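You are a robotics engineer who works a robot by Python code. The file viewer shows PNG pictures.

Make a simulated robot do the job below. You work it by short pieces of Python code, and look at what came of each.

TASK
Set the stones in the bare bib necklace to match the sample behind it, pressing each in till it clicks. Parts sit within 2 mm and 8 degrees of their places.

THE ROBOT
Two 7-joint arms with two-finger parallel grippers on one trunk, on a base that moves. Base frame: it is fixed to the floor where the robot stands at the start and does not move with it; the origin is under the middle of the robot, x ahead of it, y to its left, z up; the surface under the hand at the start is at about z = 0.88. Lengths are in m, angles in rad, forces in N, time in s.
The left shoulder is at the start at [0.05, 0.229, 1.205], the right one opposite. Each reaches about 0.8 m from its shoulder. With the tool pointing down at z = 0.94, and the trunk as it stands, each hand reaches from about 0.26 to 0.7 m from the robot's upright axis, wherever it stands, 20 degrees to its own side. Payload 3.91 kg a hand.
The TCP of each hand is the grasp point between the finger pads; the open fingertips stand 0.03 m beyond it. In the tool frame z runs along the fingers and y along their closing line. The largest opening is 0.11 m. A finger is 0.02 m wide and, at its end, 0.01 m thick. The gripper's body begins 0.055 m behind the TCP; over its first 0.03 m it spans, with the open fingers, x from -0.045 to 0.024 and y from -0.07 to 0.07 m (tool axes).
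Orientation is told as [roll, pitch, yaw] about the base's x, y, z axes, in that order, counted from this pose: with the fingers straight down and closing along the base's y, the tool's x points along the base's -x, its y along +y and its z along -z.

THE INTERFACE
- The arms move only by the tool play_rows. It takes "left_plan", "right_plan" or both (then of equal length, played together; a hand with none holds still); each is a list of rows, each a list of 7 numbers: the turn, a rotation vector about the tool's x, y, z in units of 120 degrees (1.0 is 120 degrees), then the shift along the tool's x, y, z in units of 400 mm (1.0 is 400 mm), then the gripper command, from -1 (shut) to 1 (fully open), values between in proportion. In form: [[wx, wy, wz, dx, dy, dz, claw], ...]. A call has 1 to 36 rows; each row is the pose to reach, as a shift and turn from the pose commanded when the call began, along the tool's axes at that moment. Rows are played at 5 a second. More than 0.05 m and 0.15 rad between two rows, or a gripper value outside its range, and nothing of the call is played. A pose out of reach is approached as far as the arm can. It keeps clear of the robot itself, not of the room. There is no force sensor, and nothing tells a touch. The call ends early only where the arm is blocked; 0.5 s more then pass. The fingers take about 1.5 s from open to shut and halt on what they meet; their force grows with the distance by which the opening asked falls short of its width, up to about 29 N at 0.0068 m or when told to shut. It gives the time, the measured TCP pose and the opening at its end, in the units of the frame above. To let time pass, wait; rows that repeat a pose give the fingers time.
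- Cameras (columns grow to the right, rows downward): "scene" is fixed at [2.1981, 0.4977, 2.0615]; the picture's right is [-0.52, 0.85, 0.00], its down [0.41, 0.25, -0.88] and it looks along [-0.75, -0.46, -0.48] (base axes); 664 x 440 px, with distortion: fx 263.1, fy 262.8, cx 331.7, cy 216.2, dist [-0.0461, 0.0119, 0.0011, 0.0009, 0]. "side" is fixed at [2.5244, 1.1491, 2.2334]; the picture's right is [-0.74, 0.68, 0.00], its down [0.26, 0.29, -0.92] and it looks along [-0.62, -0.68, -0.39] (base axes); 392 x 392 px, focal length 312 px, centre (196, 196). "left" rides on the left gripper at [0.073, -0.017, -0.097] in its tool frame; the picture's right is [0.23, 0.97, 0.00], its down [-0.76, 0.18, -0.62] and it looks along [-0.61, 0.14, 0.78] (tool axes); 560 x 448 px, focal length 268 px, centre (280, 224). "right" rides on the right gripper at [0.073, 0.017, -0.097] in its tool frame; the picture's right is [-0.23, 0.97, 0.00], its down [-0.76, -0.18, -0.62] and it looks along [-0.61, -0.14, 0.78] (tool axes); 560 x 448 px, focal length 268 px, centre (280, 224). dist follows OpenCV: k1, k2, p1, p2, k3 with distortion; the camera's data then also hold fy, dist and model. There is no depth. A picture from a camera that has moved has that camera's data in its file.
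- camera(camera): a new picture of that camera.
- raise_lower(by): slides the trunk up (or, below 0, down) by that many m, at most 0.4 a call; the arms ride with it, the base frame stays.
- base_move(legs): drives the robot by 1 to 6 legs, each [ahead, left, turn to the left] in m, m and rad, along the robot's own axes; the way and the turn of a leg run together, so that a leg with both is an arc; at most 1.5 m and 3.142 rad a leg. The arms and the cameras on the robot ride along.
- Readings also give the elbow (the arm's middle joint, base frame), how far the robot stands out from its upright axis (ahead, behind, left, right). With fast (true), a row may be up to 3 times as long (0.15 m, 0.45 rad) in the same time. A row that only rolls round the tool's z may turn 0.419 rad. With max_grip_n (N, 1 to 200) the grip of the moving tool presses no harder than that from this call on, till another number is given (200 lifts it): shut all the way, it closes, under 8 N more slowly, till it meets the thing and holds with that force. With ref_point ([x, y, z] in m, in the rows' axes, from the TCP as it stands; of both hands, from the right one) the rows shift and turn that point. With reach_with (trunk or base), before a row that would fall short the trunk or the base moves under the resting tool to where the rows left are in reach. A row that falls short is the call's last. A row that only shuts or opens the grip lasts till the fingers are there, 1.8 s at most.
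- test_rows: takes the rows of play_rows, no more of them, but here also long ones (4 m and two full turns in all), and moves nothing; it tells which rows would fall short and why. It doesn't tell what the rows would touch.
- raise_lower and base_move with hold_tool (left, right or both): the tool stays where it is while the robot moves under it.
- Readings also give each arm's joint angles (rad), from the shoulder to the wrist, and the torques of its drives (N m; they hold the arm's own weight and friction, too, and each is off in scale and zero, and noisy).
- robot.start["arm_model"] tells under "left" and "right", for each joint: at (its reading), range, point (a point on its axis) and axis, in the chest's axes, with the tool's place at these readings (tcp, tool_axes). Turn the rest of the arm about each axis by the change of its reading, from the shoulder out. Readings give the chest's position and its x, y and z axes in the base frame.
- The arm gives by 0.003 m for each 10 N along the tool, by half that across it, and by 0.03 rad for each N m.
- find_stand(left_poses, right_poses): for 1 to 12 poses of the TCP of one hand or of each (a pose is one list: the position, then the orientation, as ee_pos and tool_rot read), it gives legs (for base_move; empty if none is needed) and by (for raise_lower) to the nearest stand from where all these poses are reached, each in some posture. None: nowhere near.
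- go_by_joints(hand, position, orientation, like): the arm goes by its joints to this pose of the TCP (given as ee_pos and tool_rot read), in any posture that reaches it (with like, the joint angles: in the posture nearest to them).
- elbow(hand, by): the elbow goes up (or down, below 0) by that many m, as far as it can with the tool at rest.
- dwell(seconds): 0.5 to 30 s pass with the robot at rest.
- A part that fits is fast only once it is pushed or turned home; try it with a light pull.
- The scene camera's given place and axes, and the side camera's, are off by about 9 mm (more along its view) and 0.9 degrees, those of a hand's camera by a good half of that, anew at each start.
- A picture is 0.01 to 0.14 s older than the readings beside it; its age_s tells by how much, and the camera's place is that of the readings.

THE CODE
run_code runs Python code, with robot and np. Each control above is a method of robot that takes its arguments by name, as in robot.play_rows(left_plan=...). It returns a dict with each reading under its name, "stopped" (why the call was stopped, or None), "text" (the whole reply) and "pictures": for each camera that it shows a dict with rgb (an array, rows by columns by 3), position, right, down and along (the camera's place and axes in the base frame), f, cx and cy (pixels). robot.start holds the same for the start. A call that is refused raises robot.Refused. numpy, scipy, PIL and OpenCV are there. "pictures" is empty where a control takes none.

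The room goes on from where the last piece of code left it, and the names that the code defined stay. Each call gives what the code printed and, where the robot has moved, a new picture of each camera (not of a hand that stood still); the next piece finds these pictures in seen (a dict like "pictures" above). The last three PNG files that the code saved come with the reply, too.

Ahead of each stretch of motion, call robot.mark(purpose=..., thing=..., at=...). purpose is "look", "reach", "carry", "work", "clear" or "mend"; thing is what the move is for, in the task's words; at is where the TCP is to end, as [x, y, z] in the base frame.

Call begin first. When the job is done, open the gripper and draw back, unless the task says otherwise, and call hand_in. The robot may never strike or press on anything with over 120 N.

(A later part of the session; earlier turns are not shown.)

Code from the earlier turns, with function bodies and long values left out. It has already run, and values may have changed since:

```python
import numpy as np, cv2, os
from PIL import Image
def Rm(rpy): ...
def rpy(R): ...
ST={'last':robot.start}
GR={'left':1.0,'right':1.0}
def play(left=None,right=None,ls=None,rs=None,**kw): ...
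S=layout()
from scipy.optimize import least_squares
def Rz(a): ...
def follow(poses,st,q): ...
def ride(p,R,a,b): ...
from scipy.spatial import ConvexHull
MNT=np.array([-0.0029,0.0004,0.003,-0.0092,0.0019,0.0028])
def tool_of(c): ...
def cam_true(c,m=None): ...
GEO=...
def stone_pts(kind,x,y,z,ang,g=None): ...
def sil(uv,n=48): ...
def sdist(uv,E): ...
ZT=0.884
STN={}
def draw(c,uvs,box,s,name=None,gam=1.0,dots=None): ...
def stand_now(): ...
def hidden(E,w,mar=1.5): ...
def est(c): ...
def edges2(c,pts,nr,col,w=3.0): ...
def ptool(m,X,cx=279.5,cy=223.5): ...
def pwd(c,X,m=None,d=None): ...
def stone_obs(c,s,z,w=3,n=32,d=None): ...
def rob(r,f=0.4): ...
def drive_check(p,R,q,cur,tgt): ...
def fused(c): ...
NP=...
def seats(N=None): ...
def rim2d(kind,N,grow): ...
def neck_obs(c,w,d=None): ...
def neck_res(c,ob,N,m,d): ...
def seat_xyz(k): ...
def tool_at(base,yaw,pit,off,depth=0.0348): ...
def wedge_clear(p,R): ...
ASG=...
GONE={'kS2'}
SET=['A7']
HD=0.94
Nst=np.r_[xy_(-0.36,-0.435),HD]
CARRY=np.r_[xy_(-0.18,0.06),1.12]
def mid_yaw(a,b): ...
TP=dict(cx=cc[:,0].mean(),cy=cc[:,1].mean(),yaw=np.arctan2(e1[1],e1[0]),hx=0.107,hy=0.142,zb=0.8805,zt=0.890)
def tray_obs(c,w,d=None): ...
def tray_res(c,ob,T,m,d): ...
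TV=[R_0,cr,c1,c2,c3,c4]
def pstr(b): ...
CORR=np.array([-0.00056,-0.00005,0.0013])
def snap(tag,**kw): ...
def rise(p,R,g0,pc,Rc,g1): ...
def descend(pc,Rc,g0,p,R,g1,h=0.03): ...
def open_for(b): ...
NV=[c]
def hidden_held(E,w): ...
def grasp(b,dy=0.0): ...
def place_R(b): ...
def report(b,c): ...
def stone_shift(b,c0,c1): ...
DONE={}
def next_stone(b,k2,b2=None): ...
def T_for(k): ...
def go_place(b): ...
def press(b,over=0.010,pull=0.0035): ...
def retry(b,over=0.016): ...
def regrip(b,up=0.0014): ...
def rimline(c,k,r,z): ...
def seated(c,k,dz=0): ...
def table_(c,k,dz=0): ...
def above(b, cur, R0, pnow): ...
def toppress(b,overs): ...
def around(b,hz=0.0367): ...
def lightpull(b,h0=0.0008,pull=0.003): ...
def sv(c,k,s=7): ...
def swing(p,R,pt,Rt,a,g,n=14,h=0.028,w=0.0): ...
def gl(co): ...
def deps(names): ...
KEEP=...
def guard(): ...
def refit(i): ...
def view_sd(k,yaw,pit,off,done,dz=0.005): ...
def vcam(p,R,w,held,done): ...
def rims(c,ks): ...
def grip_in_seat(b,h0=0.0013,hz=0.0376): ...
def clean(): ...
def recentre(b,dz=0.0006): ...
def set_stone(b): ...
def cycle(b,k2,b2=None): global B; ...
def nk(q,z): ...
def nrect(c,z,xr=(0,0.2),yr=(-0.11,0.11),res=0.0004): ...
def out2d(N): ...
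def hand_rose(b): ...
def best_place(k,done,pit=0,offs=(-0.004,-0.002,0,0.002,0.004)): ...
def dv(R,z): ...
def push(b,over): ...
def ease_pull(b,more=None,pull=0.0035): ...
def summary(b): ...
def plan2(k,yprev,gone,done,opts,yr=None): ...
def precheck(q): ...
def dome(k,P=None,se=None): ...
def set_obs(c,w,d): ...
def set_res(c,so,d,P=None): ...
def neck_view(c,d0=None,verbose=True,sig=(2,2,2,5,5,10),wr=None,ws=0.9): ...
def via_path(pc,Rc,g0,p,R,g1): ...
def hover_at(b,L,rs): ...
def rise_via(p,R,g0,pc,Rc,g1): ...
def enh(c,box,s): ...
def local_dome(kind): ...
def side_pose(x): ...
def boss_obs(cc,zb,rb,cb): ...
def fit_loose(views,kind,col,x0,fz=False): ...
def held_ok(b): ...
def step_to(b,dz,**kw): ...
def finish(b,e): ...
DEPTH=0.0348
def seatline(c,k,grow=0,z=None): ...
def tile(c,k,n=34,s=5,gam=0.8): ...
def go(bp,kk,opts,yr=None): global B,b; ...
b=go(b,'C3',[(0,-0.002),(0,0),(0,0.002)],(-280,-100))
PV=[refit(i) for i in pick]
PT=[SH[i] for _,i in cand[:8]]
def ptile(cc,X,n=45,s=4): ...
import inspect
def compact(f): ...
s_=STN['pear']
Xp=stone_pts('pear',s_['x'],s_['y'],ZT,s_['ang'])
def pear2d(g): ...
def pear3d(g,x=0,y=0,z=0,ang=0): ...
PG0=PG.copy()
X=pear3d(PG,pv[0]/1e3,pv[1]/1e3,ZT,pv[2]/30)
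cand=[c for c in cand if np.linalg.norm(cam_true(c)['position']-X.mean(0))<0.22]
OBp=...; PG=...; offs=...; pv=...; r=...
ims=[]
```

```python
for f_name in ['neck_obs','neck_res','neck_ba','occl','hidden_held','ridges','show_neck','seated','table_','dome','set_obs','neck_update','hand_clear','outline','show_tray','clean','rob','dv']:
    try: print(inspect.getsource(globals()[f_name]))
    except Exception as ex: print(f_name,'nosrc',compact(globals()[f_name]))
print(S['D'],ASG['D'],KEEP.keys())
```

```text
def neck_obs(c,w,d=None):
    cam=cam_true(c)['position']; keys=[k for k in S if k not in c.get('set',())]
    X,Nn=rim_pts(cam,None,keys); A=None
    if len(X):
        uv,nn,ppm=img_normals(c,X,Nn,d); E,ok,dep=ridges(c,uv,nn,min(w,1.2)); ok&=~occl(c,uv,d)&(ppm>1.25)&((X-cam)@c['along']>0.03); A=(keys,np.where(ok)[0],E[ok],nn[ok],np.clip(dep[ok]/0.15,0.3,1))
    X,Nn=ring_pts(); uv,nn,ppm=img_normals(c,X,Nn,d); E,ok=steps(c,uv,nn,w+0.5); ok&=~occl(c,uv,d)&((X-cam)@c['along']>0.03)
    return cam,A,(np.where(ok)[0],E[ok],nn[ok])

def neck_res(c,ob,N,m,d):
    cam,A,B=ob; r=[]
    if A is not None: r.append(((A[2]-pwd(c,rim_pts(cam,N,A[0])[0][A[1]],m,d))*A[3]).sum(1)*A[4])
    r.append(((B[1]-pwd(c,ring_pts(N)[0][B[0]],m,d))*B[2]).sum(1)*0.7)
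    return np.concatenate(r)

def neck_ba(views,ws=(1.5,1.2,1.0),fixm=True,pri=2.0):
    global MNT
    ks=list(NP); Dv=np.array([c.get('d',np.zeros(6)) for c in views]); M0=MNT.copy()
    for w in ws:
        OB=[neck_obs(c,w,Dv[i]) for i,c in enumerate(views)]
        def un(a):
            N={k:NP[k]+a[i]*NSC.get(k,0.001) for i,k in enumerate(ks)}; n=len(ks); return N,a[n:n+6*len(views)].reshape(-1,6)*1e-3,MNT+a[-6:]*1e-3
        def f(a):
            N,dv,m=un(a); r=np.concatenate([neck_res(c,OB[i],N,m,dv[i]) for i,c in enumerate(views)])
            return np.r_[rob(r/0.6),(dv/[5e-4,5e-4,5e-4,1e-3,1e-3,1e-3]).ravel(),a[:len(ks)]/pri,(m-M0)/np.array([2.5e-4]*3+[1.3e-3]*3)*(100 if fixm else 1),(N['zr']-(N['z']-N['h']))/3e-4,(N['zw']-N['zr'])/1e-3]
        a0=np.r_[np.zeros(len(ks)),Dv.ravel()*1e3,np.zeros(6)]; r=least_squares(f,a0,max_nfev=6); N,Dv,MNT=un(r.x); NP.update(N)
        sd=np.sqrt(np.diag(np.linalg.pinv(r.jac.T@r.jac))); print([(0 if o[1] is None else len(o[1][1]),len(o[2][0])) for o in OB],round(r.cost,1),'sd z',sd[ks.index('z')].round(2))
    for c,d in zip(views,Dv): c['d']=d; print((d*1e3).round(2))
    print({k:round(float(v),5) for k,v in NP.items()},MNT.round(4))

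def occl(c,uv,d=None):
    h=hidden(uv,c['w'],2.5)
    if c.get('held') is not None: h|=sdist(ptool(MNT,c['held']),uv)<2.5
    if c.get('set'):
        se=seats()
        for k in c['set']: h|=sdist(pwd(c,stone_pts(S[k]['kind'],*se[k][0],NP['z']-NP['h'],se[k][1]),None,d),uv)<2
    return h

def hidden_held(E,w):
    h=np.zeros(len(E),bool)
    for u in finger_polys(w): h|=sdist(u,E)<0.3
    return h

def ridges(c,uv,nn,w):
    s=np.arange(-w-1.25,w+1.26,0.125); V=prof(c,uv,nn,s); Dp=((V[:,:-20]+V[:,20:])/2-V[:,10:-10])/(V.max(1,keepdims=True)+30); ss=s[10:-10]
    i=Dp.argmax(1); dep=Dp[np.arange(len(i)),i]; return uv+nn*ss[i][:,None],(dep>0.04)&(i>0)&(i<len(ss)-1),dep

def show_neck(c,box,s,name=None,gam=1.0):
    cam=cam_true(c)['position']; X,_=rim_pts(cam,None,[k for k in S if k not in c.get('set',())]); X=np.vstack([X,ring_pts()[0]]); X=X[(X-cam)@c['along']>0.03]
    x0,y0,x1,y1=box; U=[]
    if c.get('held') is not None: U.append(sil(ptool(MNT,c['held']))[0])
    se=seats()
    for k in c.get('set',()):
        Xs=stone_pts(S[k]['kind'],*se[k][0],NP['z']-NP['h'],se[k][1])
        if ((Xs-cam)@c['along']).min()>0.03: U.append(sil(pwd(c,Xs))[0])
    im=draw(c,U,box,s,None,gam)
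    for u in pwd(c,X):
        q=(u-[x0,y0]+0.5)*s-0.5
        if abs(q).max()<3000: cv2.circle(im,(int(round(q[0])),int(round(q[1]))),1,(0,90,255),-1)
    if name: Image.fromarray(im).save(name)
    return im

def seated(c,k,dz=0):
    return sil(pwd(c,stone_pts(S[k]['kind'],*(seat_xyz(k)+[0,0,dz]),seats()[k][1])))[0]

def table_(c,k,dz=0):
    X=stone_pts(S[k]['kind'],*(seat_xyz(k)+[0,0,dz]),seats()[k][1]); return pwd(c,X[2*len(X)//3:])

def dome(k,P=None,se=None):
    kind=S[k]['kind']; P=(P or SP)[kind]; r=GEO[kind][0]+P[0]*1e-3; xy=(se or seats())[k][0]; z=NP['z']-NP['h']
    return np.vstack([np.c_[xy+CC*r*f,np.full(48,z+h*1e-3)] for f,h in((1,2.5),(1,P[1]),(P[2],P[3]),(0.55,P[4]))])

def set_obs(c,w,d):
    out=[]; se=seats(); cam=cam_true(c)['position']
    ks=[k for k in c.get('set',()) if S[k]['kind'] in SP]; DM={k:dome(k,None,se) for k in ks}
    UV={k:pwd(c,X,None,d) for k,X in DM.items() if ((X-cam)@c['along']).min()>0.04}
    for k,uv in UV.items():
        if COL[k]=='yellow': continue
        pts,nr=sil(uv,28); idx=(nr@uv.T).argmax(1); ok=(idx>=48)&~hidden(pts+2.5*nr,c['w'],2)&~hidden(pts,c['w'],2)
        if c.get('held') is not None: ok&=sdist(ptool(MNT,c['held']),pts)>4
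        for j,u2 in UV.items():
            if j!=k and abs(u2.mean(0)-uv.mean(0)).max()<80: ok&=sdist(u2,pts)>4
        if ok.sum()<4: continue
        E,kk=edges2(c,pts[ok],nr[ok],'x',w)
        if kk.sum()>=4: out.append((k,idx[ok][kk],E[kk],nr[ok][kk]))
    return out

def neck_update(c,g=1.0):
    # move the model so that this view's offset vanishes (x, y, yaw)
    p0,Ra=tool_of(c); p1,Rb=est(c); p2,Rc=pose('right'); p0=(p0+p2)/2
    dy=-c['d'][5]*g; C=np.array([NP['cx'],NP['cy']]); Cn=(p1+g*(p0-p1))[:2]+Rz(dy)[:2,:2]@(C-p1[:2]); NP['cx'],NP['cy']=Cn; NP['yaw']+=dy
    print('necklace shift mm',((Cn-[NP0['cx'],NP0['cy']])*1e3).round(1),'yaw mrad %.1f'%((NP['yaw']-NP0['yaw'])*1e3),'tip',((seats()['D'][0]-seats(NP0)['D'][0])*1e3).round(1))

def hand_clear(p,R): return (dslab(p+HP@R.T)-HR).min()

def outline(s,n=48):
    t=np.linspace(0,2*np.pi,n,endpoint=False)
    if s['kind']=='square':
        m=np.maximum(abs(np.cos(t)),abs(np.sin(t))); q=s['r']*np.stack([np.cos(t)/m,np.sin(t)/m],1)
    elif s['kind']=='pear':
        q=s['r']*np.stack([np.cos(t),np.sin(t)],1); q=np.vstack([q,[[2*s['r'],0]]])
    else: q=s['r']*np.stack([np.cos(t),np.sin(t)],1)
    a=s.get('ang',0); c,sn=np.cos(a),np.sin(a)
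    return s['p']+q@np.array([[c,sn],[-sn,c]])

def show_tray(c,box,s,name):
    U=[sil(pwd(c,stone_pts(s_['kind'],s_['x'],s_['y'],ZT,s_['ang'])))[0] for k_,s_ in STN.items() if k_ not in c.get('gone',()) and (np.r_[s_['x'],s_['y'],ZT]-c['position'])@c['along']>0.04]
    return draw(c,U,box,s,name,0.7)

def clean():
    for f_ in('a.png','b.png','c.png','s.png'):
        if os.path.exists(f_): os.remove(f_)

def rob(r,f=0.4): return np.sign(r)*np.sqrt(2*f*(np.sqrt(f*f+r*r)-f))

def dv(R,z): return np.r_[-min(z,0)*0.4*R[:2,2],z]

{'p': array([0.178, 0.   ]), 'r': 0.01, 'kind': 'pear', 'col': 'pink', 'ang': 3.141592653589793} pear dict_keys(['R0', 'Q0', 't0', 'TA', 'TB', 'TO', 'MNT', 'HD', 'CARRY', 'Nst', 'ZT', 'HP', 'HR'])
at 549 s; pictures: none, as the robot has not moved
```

```python
import copy
OLDPEAR=dict(stn=dict(STN['pear']),NP=dict(NP),geo=list(GEO['pear']))
stone_pts_old=stone_pts if 'stone_pts_old' not in globals() else stone_pts_old
rim2d_old=rim2d if 'rim2d_old' not in globals() else rim2d_old
def stone_pts(kind,x,y,z,ang,g=None):
    if kind=='pear': return pear3d(PG,x,y,z,ang)
    return stone_pts_old(kind,x,y,z,ang,g)
def rim2d(kind,N,grow):
    if kind!='pear': return rim2d_old(kind,N,grow)
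    V=pear2d(PG); D_=np.roll(V,-1,0)-V; L=np.linalg.norm(D_,axis=1); n=np.c_[D_[:,1],-D_[:,0]]/L[:,None]; Q=[];Nn=[]
    for i in range(10):
        m=int(round(L[i]/0.0016)); f=np.linspace(0.12,0.88,m)[:,None]; Q.append(V[i]+f*D_[i]+n[i]*(N['r_pear']-PG[3]*1e-3+grow)); Nn.append(np.repeat(n[i][None],m,0))
    return np.vstack(Q),np.vstack(Nn)
STN['pear'].update(x=pv[0]/1e3,y=pv[1]/1e3,ang=pv[2]/30); GEO['pear']=[PG[3]*1e-3,PG[9]*1e-3,PG[10]*1e-3,PG[0]*1e-3]
NP['r_pear']=PG[3]*1e-3+0.00032; NP['R4']=0.1782
print(len(NV),[ (c['tag'],len(c.get('set',())),c['d'].round(4).tolist()) for c in PV])
def fit_D(c,show=False):
    d=c['d'].copy(); a=np.array([NP['R4'],NP['r_pear']])*1e3
    for w in(1.5,1.2,1.0):
        N=dict(NP); N['R4'],N['r_pear']=a*1e-3; keep=dict(NP); NP.update(N)
        try: ob=neck_obs(c,w,d); so=set_obs(c,2.0,d); se=seats(); SX=[(dome(k,None,se)[i],E,n) for k,i,E,n in so]
        finally: NP.update(keep)
        def f(x):
            N=dict(NP); N['R4'],N['r_pear']=x[6:]*1e-3
            return np.r_[rob(np.concatenate([neck_res(c,ob,N,MNT,x[:6]*1e-3)]+[((E-pwd(c,Xs,None,x[:6]*1e-3))*n).sum(1)*0.9 for Xs,E,n in SX])/0.6),x[:6]/[2,2,2,5,5,10],(x[6:]-[178.2,10.19])/2]
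        r=least_squares(f,np.r_[d*1e3,a]); d=r.x[:6]*1e-3; a=r.x[6:]
    return a,np.sqrt(np.diag(np.linalg.inv(r.jac.T@r.jac)))[6:],d
for c in PV:
    a,sd,d=fit_D(c); print(len(c.get('set',())),a.round(2),sd.round(2),((d-c['d'])*1e3).round(1),'lv',c.get('lv'))
```

```text
118 [('eased', 1, [-0.0008, 0.0021, -0.0003, -0.0032, -0.0052, -0.0115]), ('eased', 14, [-0.0009, 0.0003, -0.0008, -0.0005, -0.0004, 0.002]), ('eased', 13, [0.0004, -0.0003, -0.0009, -0.0011, -0.0008, -0.0013]), ('eased', 16, [-0.0006, 0.0002, 0.0, 0.0012, 0.0013, 0.0001]), ('eased', 2, [-0.0011, 0.001, -0.0012, -0.002, -0.0022, -0.0102]), ('eased', 18, [0.0015, 0.0015, -0.0007, -0.0008, 0.0022, 0.0016])]
1 [178.46  10.08] [0.08 0.04] [-0.   0.  -0.  -0.2 -0.2 -0.4] lv 148.16186577585634
14 [178.53  10.21] [0.09 0.04] [-0.   0.  -0.  -0.5 -0.3 -0.7] lv 103.34024105562665
13 [178.41  10.17] [0.13 0.05] [ 0.  -0.1  0.1  2.3  0.5 -0.7] lv 94.91456003485487
16 [178.29  10.12] [0.12 0.05] [-0.  -0.  -0.1  1.1 -0.4 -0.8] lv 121.2952050080911
2 [178.64  10.06] [0.11 0.05] [-0.   0.  -0.   0.2 -0.6 -0.3] lv 141.0542464551136
18 [178.15  10.12] [0.17 0.06] [ 0.   0.   0.  -0.3  0.5 -0.4] lv 89.41455982589616
at 549 s; pictures: none, as the robot has not moved
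```

```python
NP['R4']=0.17845; NP['r_pear']=0.01013
V2=pear2d(PG); e_=V2[2]-V2[1]; FL=np.arctan2(-e_[1],-e_[0]); print('flank angle',np.degrees(FL))
s_=STN['pear']; yp=s_['ang']+FL-np.pi; yq=seats()['D'][1]+FL-np.pi; print(np.degrees([yp,yq]))
Rrel=Rm([0,0,yp]).T@Rz(s_['ang']); Vt=(np.c_[V2,np.zeros(10)]@Rrel.T); ymid=(Vt[:,1].max()+Vt[:,1].min())/2; print((Vt[:,:2]*1e3).round(1).tolist(),'mid',ymid*1e3,'width',np.ptp(Vt[:,1])*1e3)
def feet(base,y,off,gap):
    R=Rm([0,0,y]); p=np.r_[base[:2],0]-R@[off,-ymid,0]; h=np.ptp(Vt[:,1])/2+gap
    return [(p+np.array([[a,sg*b_,0] for a,b_ in((-.01,h),(.01,h),(.01,h+.01),(-.01,h+.01))])@R.T)[:,:2] for sg in(1,-1)]
def plan_img(c,z,cen,polys,half=0.05,res=0.0002):
    g=np.arange(-half,half,res); G=np.stack(np.meshgrid(cen[0]-g,cen[1]-g,indexing='ij'),-1); X=np.concatenate([G,np.full(G.shape[:2]+(1,),z)],-1); uv=pwd(c,X)
    im=cv2.remap((255*(c['rgb']/255.)**0.7).astype(np.uint8),uv[...,0].astype(np.float32),uv[...,1].astype(np.float32),cv2.INTER_CUBIC); im[(X-c['position'])@c['along']<0.03]=0
    for P_ in polys:
        q=((np.array(cen[:2])-P_[:,:2]+half)/res)[:,::-1]; cv2.polylines(im,[np.round(q*8).astype(np.int32)],True,(0,255,0),1,cv2.LINE_AA,3)
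    return im
base=np.r_[s_['x'],s_['y'],ZT]; F=feet(base,yp,-0.001,0.003); Wt=Rz(TP['yaw'])[:2,:2]
print('to outer rim edge',[round(float((TP['hx']+((f_p-[TP['cx'],TP['cy']])@Wt)[:,0].min())*1e3),1) for f_p in F])
P0=stone_pts('pear',s_['x'],s_['y'],ZT,s_['ang'])[:10]
sd_=seat_xyz('D'); P1=stone_pts('pear',*sd_,seats()['D'][1])[:10]; F1=feet(sd_,yq,-0.001,0.002)
Image.fromarray(np.vstack([np.hstack([plan_img(PT[i],TP['zt']-0.001,base,F+[P0]) for i in(0,4,7)]),np.hstack([plan_img(PV[i],NP['z'],sd_,F1+[P1]) for i in(1,3,5)])])).save('a.png')
```

```text
flank angle -22.352276113664594
[-169.16509311 -220.76491264]
[[16.0, -6.6], [5.6, -9.1], [-3.8, -9.1], [-8.8, -6.3], [-11.5, -1.2], [-10.9, 4.5], [-7.3, 8.9], [-1.8, 10.7], [3.8, 9.1], [10.4, 2.6]] mid 0.7777382977169882 width 19.812969894941
to outer rim edge [22.0, 7.2]
at 549 s; pictures: a.png
```

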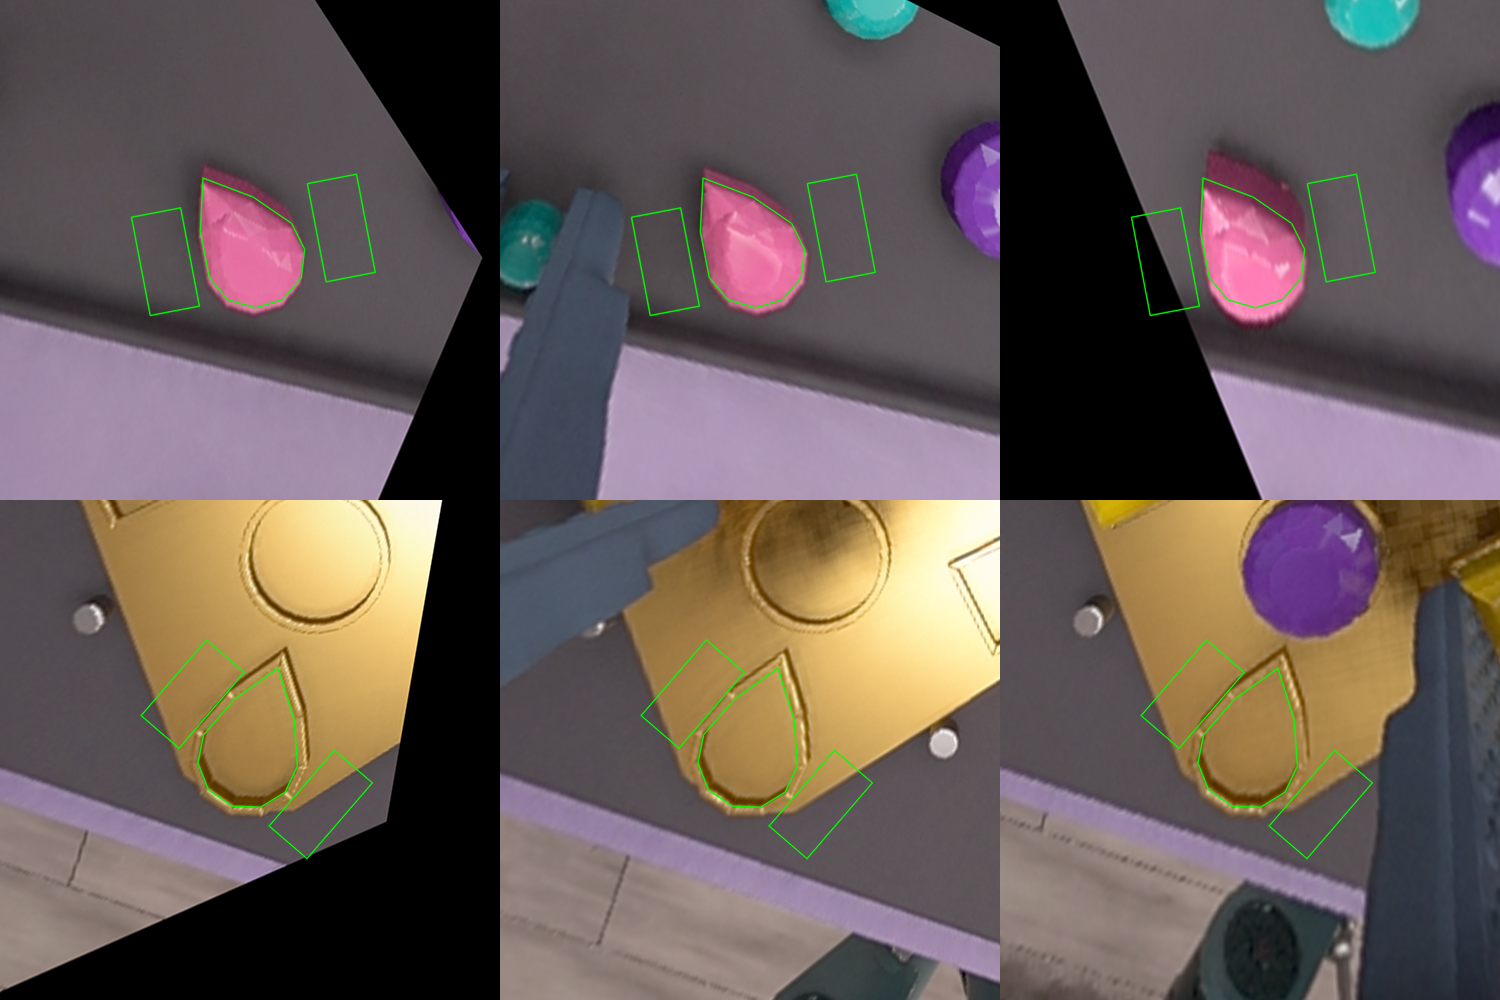

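```python
guard()
q=dict(k='D',cost=0,pit=0.0,off=-0.001,yp=yp,y=yq,fp=0.0025,nv=3,f=0.008)
q['wp']=wedge_clear(*tool_at(base,yp,0,-0.001)); q['w']=wedge_clear(*tool_at(seat_xyz('D'),yq,0,-0.001))
print(pstr(q),open_for(q),precheck(q))
Tq=T_for('D'); print(Tq,stand_now())
qq=np.array(ST['last']['right_joint angles']); p,R=fused(b['c'])
yprev=rpy(R)[2]; Rc=Rm([0,0,mid_yaw(yprev,yp)]); print(np.degrees([yprev,mid_yaw(yprev,yp),mid_yaw(yp,yq)]))
r1=follow(rise(p,R,-1,CARRY,Rc,-1),Nst,qq); print('rise',r1[0].round(2),np.round(r1[1:4],4))
print('drive',drive_check(CARRY,Rc,r1[0],Nst,Tq))
pc,Rc2=ride(CARRY,Rc,Nst,Tq); pg,Rg=tool_at(base,yp,0,-0.001,0.0348)
r2=follow(descend(pc,Rc2,-1,pg,Rg,-1,0.025),Tq,r1[0]); print('pick',r2[0].round(2),np.round(r2[1:4],4))
Rc3=Rm([0,0,mid_yaw(yp,yq)-(HD-Tq[2])]); r3=follow(rise_via(pg,Rg,-1,pc,Rc3,-1),Tq,r2[0]); print('rise2',r3[0].round(2),np.round(r3[1:4],4))
Rc4=Rm([0,0,mid_yaw(yp,yq)]); print('drive back',drive_check(pc,Rc3,r3[0],Tq,Nst))
pt,Rt=tool_at(seat_xyz('D'),yq,0,-0.001,0.0361); r4=follow(descend(CARRY,Rc4,-1,pt,Rt,-1,0.025),Nst,r3[0]); print('place',r4[0].round(2),np.round(r4[1:4],4))
print([ (j['range']) for j in robot.start['arm_model']['right']['joints']] if 'joints' in robot.start['arm_model']['right'] else robot.start['arm_model']['right'].keys())
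print([(k,round(np.degrees(v['y']))) for k,v in DONE.items()])
```

```text
precheck: q [-0.62  2.55 -0.26  2.1  -0.88  0.39  1.91] err 0.0001 hand 0.089 arm 0.172 drive (np.float64(0.122), np.float64(0.223), np.float64(-0.429))
D pear pit 0.00 off -1.0 | pick yaw -169 finger 2.5 stand 188 seen 3 | place yaw -221 finger 8.0 stand 86 0.027 True
[-0.0350235  -0.10172529  0.94      ] [0.1748     0.5679     0.95341816]
[-153.19820166 -169.16509311 -194.96500287]
rise [ 0.48  1.62 -0.14  2.06 -1.37  1.85  1.26] [1.000e-04 3.850e-02 1.076e-01]
drive (np.float64(0.113), np.float64(0.141), np.float64(-0.429))
pick [ 0.56  1.78 -1.12  1.41 -1.27  1.07  0.35] [2.000e-04 1.882e-01 2.316e-01]
rise2 [ 0.33  1.79 -0.1   2.06 -1.28  1.68  1.67] [1.000e-04 1.892e-01 2.327e-01]
drive back (np.float64(0.122), np.float64(0.179), np.float64(-0.429))
place [ 0.09  1.38 -0.27  2.09 -1.82  1.52  2.21] [0.0002 0.0865 0.092 ]
dict_keys(['at', 'range', 'point', 'axis', 'slides', 'tcp', 'tool_axes'])
[('A6', -81), ('A5', -102), ('A4', -111), ('A1', -85), ('A9', -108), ('A8', -90), ('A3', -135), ('A2', -153), ('B7', -114), ('B6', -213), ('B5', -225), ('B4', -240), ('B3', -255), ('B2', -267), ('B1', -282), ('C1', -243), ('C2', -168)]
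at 549 s; pictures: none, as the robot has not moved
```

```python
clean(); bprev=b; B=b=q; next_stone(bprev,'D',q); print(SET)
```

```text
necklace shift mm [0.2 0.1] yaw mrad 4.2 tip [-0.5 -0.4]
D pear pit 0.00 off -1.0 | pick yaw -169 finger 2.5 stand 188 seen 3 | place yaw -221 finger 8.0 stand 86
  view n 0 80 51 wr 1.00 rms 0.15 d [-0.6 -0.8 -0.8 -0.8  0.8 -3.3] sd [0.97 0.97 0.61] starts differ 0.02
t 557.2 tcp [0.6563, -0.2718, 0.9297] rot [0.001, -0.003, -2.96] w 0.0272 q [0.508, 1.761, -1.03, 1.389, -1.288, 1.11, 0.368] elb [0.4149, -0.3997, 1.249] sw 61 st [-0.04  -0.111  0.938] zc 1.2076
  tray view ['rS'] 30 rms 0.36 d [ 0.3 -0.5  1.3  0.4 -0.1  0.7] sd [0.14 0.2  0.3 ]
  stone in tool [-1.96 -2.07 45.83] wanted [-1.  -0.  46.5]
['A7', 'A6', 'A5', 'A4', 'A1', 'A9', 'A8', 'A3', 'A2', 'B7', 'B6', 'B5', 'B4', 'B3', 'B2', 'B1', 'C1', 'C2', 'C3']
at 557 s; pictures: scene, right, left, side, c.png, a.png
```

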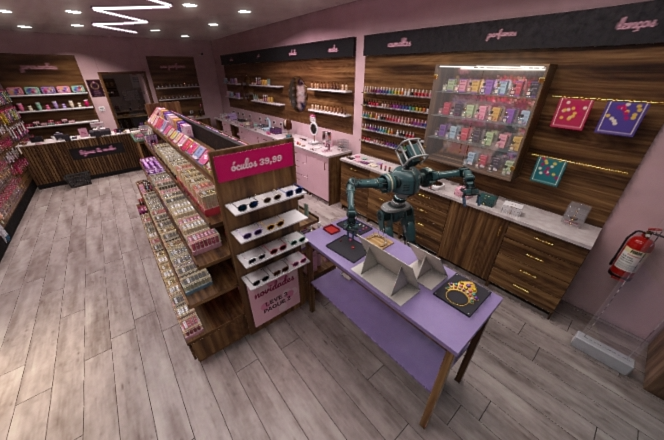

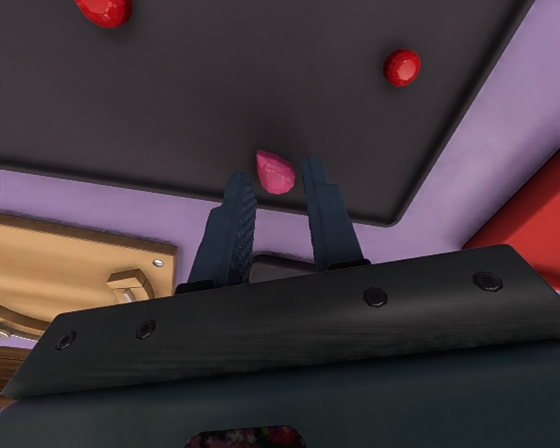

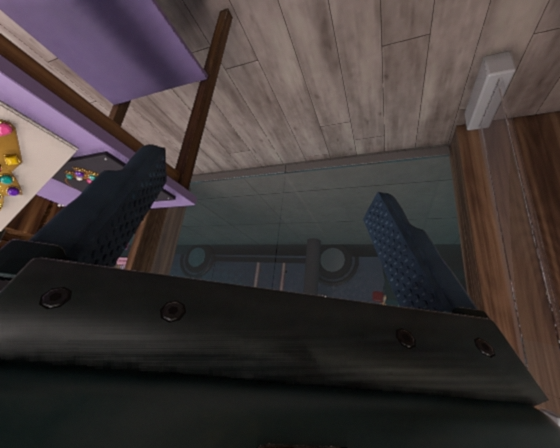

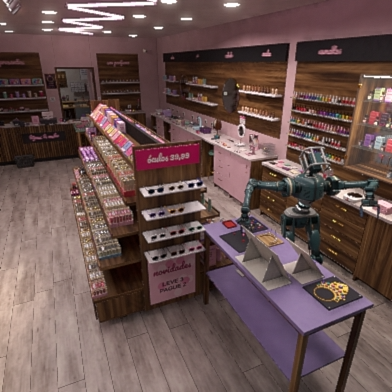

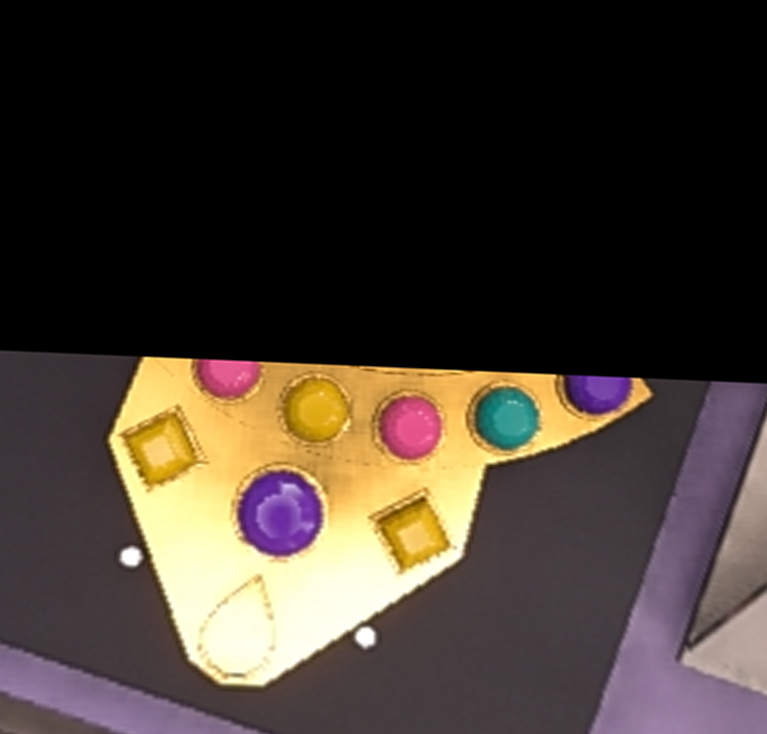

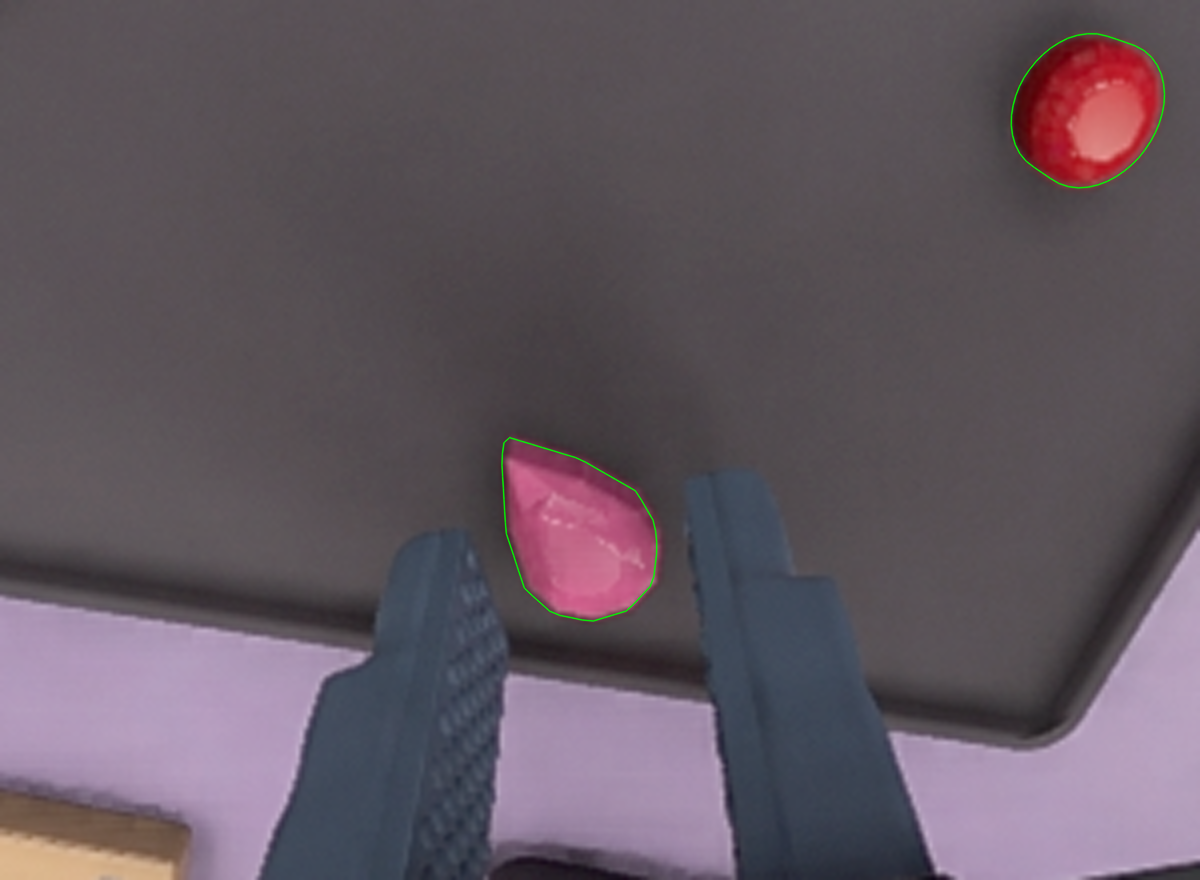

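```python
def pear_edges(c,uv,w,mask=None):
    pts,nr=sil(uv,72); ok=~hidden_held(pts+2*nr,c['w'])&~hidden_held(pts,c['w'])
    if mask is not None: ok&=mask(pts,nr)
    E,k=edges2(c,pts[ok],nr[ok],'pink',w); return E[k]
def view_with_pear(c,free=False):
    d=c['d'].copy(); s_=STN['pear']; a=np.zeros(3)
    for w in(2.5,2,2):
        OB=[]
        for k,t_ in STN.items():
            if k in c['gone'] or k=='pear': continue
            ob=stone_obs(c,t_,ZT,w,d=d)
            if ob is not None: OB.append((stone_pts(t_['kind'],t_['x'],t_['y'],ZT,t_['ang'])[ob[2]],ob[0],ob[1]))
        tb=tray_obs(c,w,d); PX=lambda a:stone_pts('pear',s_['x']+a[0]*1e-3,s_['y']+a[1]*1e-3,ZT,s_['ang']+np.radians(a[2]))
        E_=pear_edges(c,pwd(c,PX(a),None,d),w)
        def f(x):
            dd=x[:6]*1e-3; r=[((E-pwd(c,X,None,dd))*N).sum(1) for X,E,N in OB]+[0.7*tray_res(c,tb,TP,None,dd),sdist(pwd(c,PX(x[6:]),None,dd),E_)]
            return np.r_[rob(np.concatenate(r)/0.8),x[:6]/[.6,.6,.6,1.2,1.2,1.2],x[6:]/([3,3,8] if free else [0.25,0.25,0.5])]
        r=least_squares(f,np.r_[d*1e3,a]); d=r.x[:6]*1e-3; a=r.x[6:]
    c['d']=d; print('  d',(d*1e3).round(2),'pear moved',a.round(2),'n',len(E_),'rms %.2f'%(np.sqrt(np.mean(r.fun**2))*0.8))
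    return np.r_[s_['x']+a[0]*1e-3,s_['y']+a[1]*1e-3,ZT],s_['ang']+np.radians(a[2]),E_
c=b['c']; bs,an,E_=view_with_pear(c); p,R=est(c); print((R.T@(bs-p)*1e3).round(2),np.degrees(an),np.degrees(rpy(R)),np.degrees(an+FL-np.pi))
print(DEPTH,GR)
```

```text
d [ 0.39 -0.35  1.47  0.22 -0.19  0.4 ] pear moved [ 0.2  -0.29  0.02] n 72 rms 0.29
[-1.9  -1.6  46.02] 33.20661868594893 [ 1.51610209e-02 -2.19771849e-01 -1.69449463e+02] -169.14565742771566
0.0348 {'left': np.float64(1.0), 'right': -0.509090909090909}
at 557 s; pictures: none, as the robot has not moved
```

```python
clean(); go_=GR['right']; Rg=Rm([0,0,an+FL-np.pi]); pg=bs-Rg@np.array([-0.001,-ymid,DEPTH])
L=[(pg+[0,0,0.0095],Rg,go_),(pg+[0,0,0.004],Rg,go_),(pg,Rg,go_),(pg,Rg,go_),(pg,Rg,-1.0)]
o=play(right=L,rs=(p,R),max_grip_n=22); print(o['right_grip_width'])
c=snap('grip'); c['gone'].add('pear'); TV.append(c); b['cg']=c; c['d']=b['c']['d'].copy()
bs2,an2,E_=view_with_pear(c,free=True); p,R=est(c); hs=R.T@(bs2-p); Rrel=R.T@Rz(an2)
print('in hand',(hs*1e3).round(2),'angle in tool',np.degrees(np.arctan2(Rrel[1,0],Rrel[0,0])),'tool',np.degrees(rpy(R)).round(2))
uv=ptool(MNT,stone_pts('pear',0,0,0,0)@Rrel.T+hs)
_=draw(c,[uv[ConvexHull(uv).vertices],uv[10:20]],(225,125,345,225),8,'b.png',0.6,dots=E_)
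```

```text
0.0186
  d [ 0.43 -0.4  -0.21 -0.26 -0.14 -0.56] pear moved [-0.35  0.92 -0.25] n 39 rms 0.25
in hand [-0.76 -0.68 35.62] angle in tool -21.77111883771489 tool [  -0.27    0.33 -168.83]
at 559 s; pictures: scene, right, side, b.png
```

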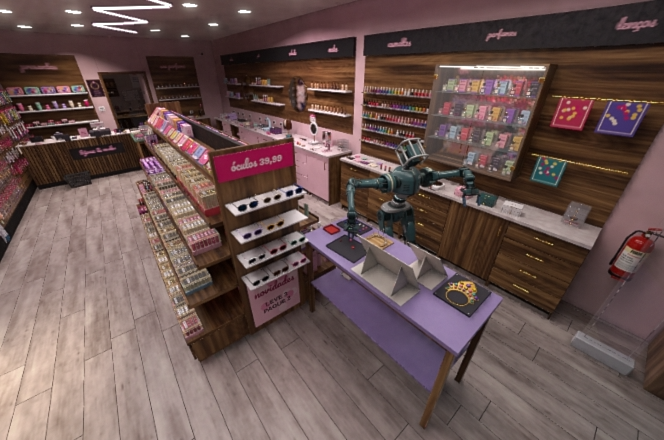

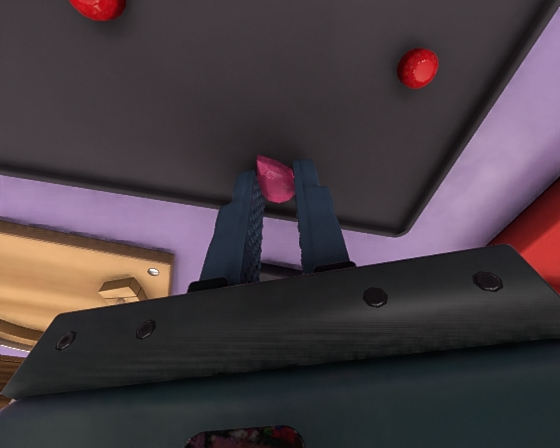

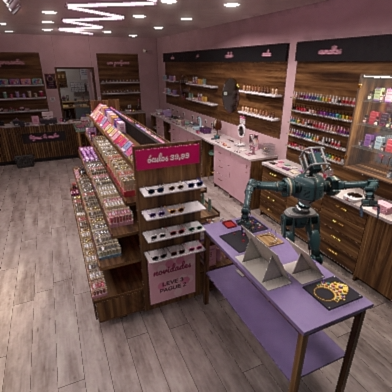

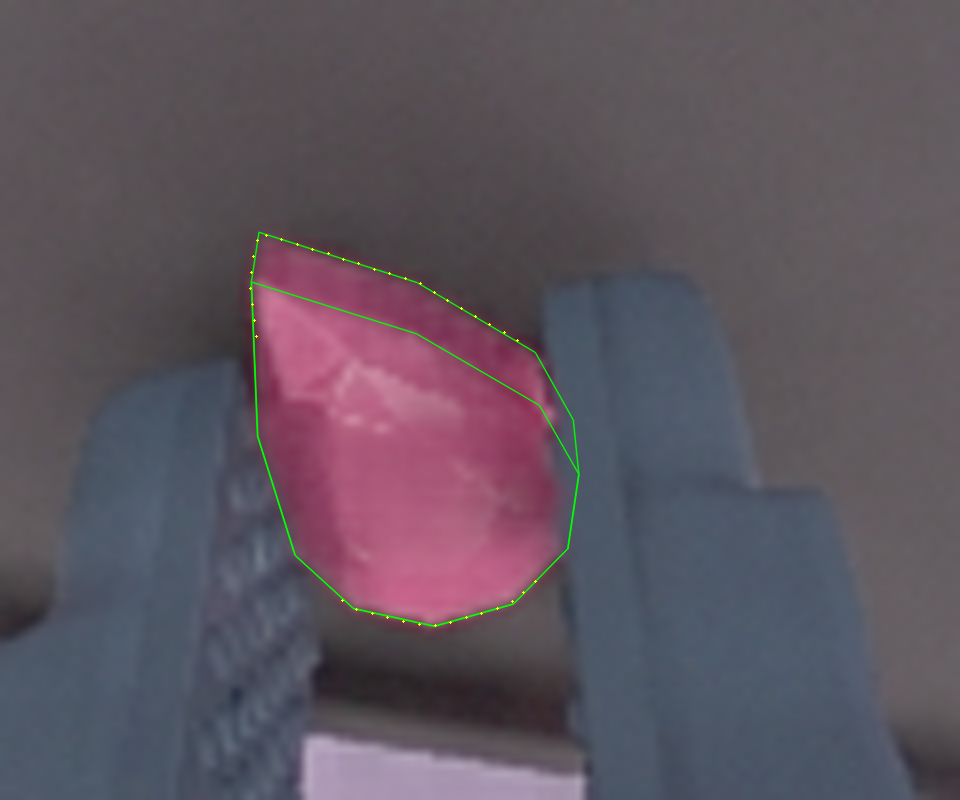

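```python
for k,v in DONE.items():
    try: print(k,v['pit'],(np.array(v['hs0'])*1e3).round(1),(v['HS']*1e3).round(1),np.round(v['e_in'],2),'tcp z read %.4f'%v['cg']['ee'][0][2],'dz %.1f'%(v['cg']['d'][2]*1e3),'w',v['cg']['w'])
    except Exception as ex: print(k,'--',ex)
print('D',c['ee'][0][2],tool_of(c)[0][2],est(c)[0][2],pg[2])
```

```text
A6 0 [-0.4 -0.2 34. ] [-0.9 -0.2 35.3] [ 0.11 -0.   -0.04] tcp z read 0.9189 dz -0.1 w 0.0128
A5 0 [-0.9 -0.2 33.4] [-1.5 -0.2 34.7] [0.15 0.26 0.62] tcp z read 0.9177 dz 0.6 w 0.0127
A4 0 [ 0.2 -0.2 33. ] [-0.2 -0.3 36.5] [ 0.08  0.33 -0.38] tcp z read 0.9147 dz 0.0 w 0.0128
A1 0 [ 0.4 -0.2 35.9] [-0.2 -0.1 36.3] [ 0.22  0.08 -0.06] tcp z read 0.9196 dz 0.7 w 0.0127
A9 0 [-4.1 -0.2 35.2] [-4.7 -0.2 36.5] [-0.25 -0.13  0.18] tcp z read 0.9179 dz 0.7 w 0.0128
A8 0 [-2.7 -0.2 34.1] [-3.3 -0.2 35.4] [-0.07  0.18  0.59] tcp z read 0.9180 dz 0.1 w 0.0121
A3 0 [ 3.7 -0.2 36.5] [ 3.2 -0.2 37.8] [-0.26 -0.33 -0.07] tcp z read 0.9198 dz 1.4 w 0.0126
A2 0 [ 3.  -0.2 36.4] [ 2.4 -0.2 37.7] [0.26 0.17 0.96] tcp z read 0.9195 dz 1.2 w 0.0125
B7 -0.16 [ 4.1 -0.2 36. ] [ 3.6 -0.2 37.3] [-0.18 -0.14  0.13] tcp z read 0.9193 dz 0.5 w 0.0176
B6 0 [ 4.7 -0.2 34.4] [ 4.1 -0.2 35.7] [ 0.11  0.14 -0.07] tcp z read 0.9182 dz 0.4 w 0.0174
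B5 0 [ 3.6 -0.2 34.1] [ 3.1 -0.2 35.4] [ 0.24 -0.13  0.73] tcp z read 0.9178 dz 0.6 w 0.0175
B4 -0.18 [ 3.  -0.2 35.7] [ 2.4 -0.2 37. ] [-0.04  0.33  0.05] tcp z read 0.9196 dz 1.0 w 0.0171
B3 0 [ 4.2 -0.2 34.6] [ 3.7 -0.2 35.9] [ 0.17 -0.01  0.57] tcp z read 0.9186 dz 0.2 w 0.0173
B2 0 [ 3.6 -0.2 35.9] [ 3.1 -0.2 37.2] [-0.11  0.29 -0.01] tcp z read 0.9194 dz 1.0 w 0.0175
B1 0 [ 3.8 -0.2 34.7] [ 2.5 -0.2 35.8] [0.01 0.05 0.54] tcp z read 0.9333 dz -0.7 w 0.018
C1 0 [-2.4 -0.2 35.1] [-3.  -0.2 36.4] [ 0.15 -0.13  0.5 ] tcp z read 0.9192 dz 0.1 w 0.0157
C2 0 [-0.4 -0.2 34.1] [-0.9 -0.2 35.4] [0.04 0.18 0.42] tcp z read 0.9183 dz 1.0 w 0.0244
C3 0 [ 1.7 -0.2 33.9] [ 1.2 -0.2 35.2] [0.17 0.12 0.39] tcp z read 0.9171 dz 0.9 w 0.0159
D 0.9194 0.9201715434198262 0.9199650318105133 0.9191470302415811
at 559 s; pictures: none, as the robot has not moved
```

```python
clean(); b['hs0']=hs.copy(); b['Rrel']=Rrel; b['HS']=hs+CORR; b['held']=stone_pts('pear',0,0,0,0)@Rrel.T+b['HS']; GONE.add('pear')
print(np.degrees(rpy(place_R(b))))
e=go_place(b)
```

```text
[  0.           0.33061804 139.75876139]
t 567.5 tcp [0.6921, 0.6088, 0.9392] rot [0.003, 0.005, 2.435] w 0.0186 q [0.091, 1.457, -0.309, 2.124, -1.785, 1.456, 2.241] elb [0.663, 0.3129, 1.1681] sw 89 st [0.184 0.569 0.946] zc 1.2091
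  view n 23 35 60 wr 0.25 rms 0.14 d [-0.4 -1.1  0.6  1.8  1.5 -1.8] sd [0.2  0.25 0.3 ] starts differ 0.00
  stone-seat [-0.65 -0.72  6.39] tilt mrad [6. 6.]  turn -0.3 deg
at 568 s; pictures: scene, right, left, side, a.png
```

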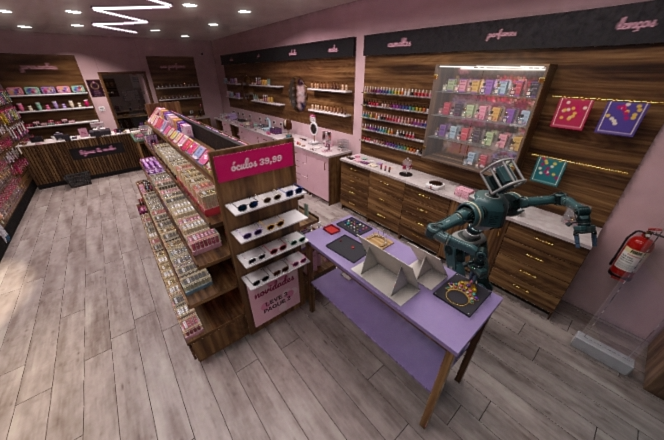

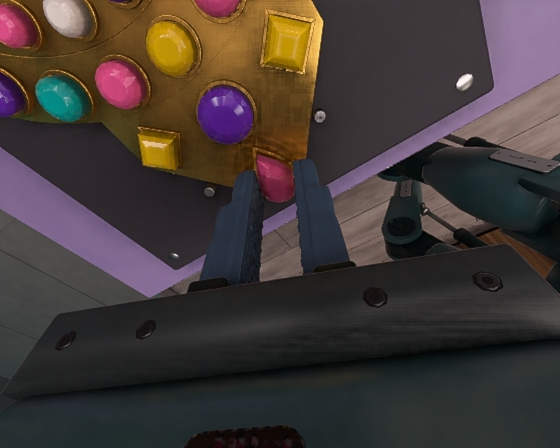

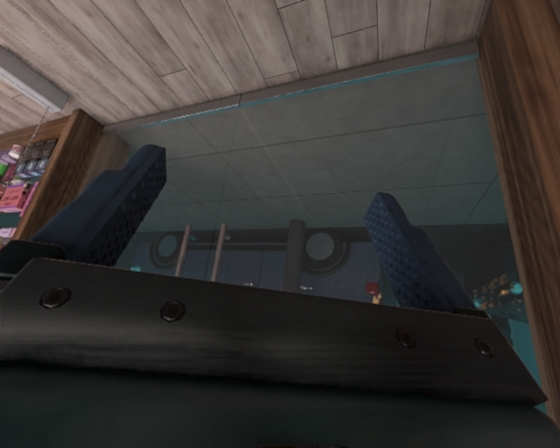

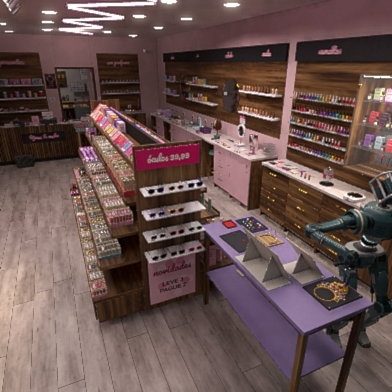

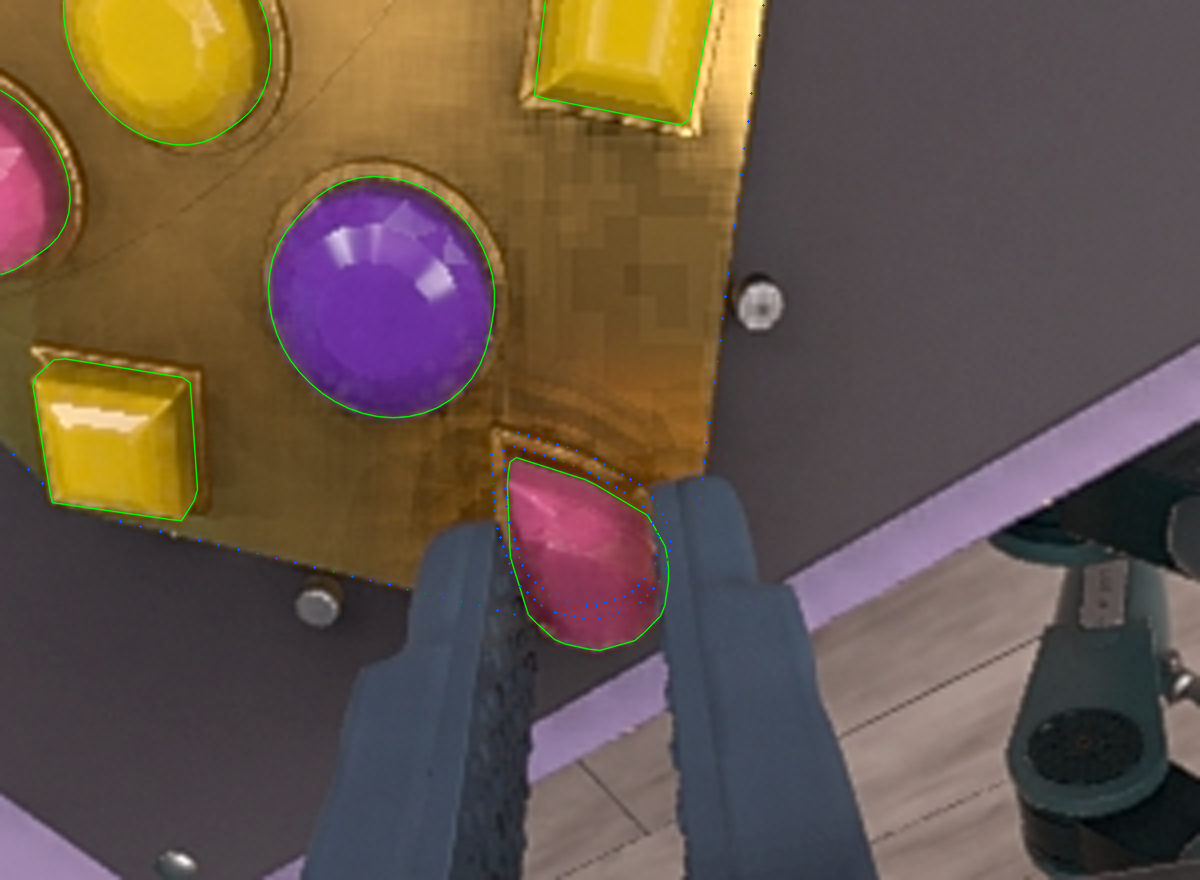

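```python
def pear_in_hand(c,hs,Rrel,show=None):
    a=np.zeros(3); X0=stone_pts('pear',0,0,0,0); PX=lambda a:X0@(Rrel@Rz(np.radians(a[2]))).T+hs+np.r_[a[:2]*1e-3,0]
    for w in(2.5,2,2):
        E=pear_edges(c,ptool(MNT,PX(a)),w); r=least_squares(lambda x:np.r_[rob(sdist(ptool(MNT,PX(x)),E)/0.6),x/[2,2,6]],a); a=r.x
    uv=ptool(MNT,PX(a)); print('  shift',a.round(2),'sd',np.sqrt(np.diag(np.linalg.inv(r.jac.T@r.jac))).round(2),'n',len(E),'rms %.2f'%(np.sqrt(np.mean(r.fun**2))*0.6))
    return draw(c,[uv[ConvexHull(uv).vertices]],(240,135,320,215),7,None,0.6,dots=E)
clean(); Image.fromarray(np.hstack([pear_in_hand(x,b['HS'],b['Rrel']) for x in(b['cg'],b['c'])])).save('b.png')
```

```text
shift [-0.12 -0.06  0.21] sd [0.1  0.16 0.77] n 39 rms 0.21
  shift [ 0.55 -0.68 -4.19] sd [0.19 0.22 1.2 ] n 39 rms 0.54
at 568 s; pictures: b.png
```

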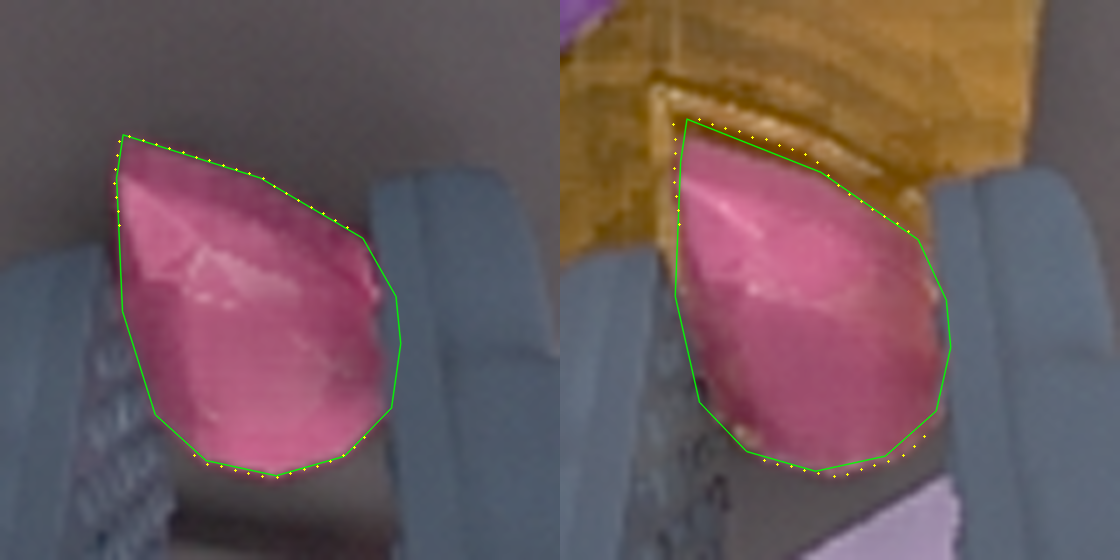

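```python
clean(); e=step_to(b,0.0038,gain=0.85,turn=True,pic=True)
```

```text
view n 20 31 49 wr 0.25 rms 0.12 d [-0.2 -0.6  0.1  1.6  1.1 -2.2] sd [0.21 0.29 0.33] starts differ 0.00
  stone-seat [0.08 1.63 4.74] tilt mrad [6. 5.]  turn 0.2 deg
  force [-0. -0. -0.]
at 568 s; pictures: scene, side, b.png
```

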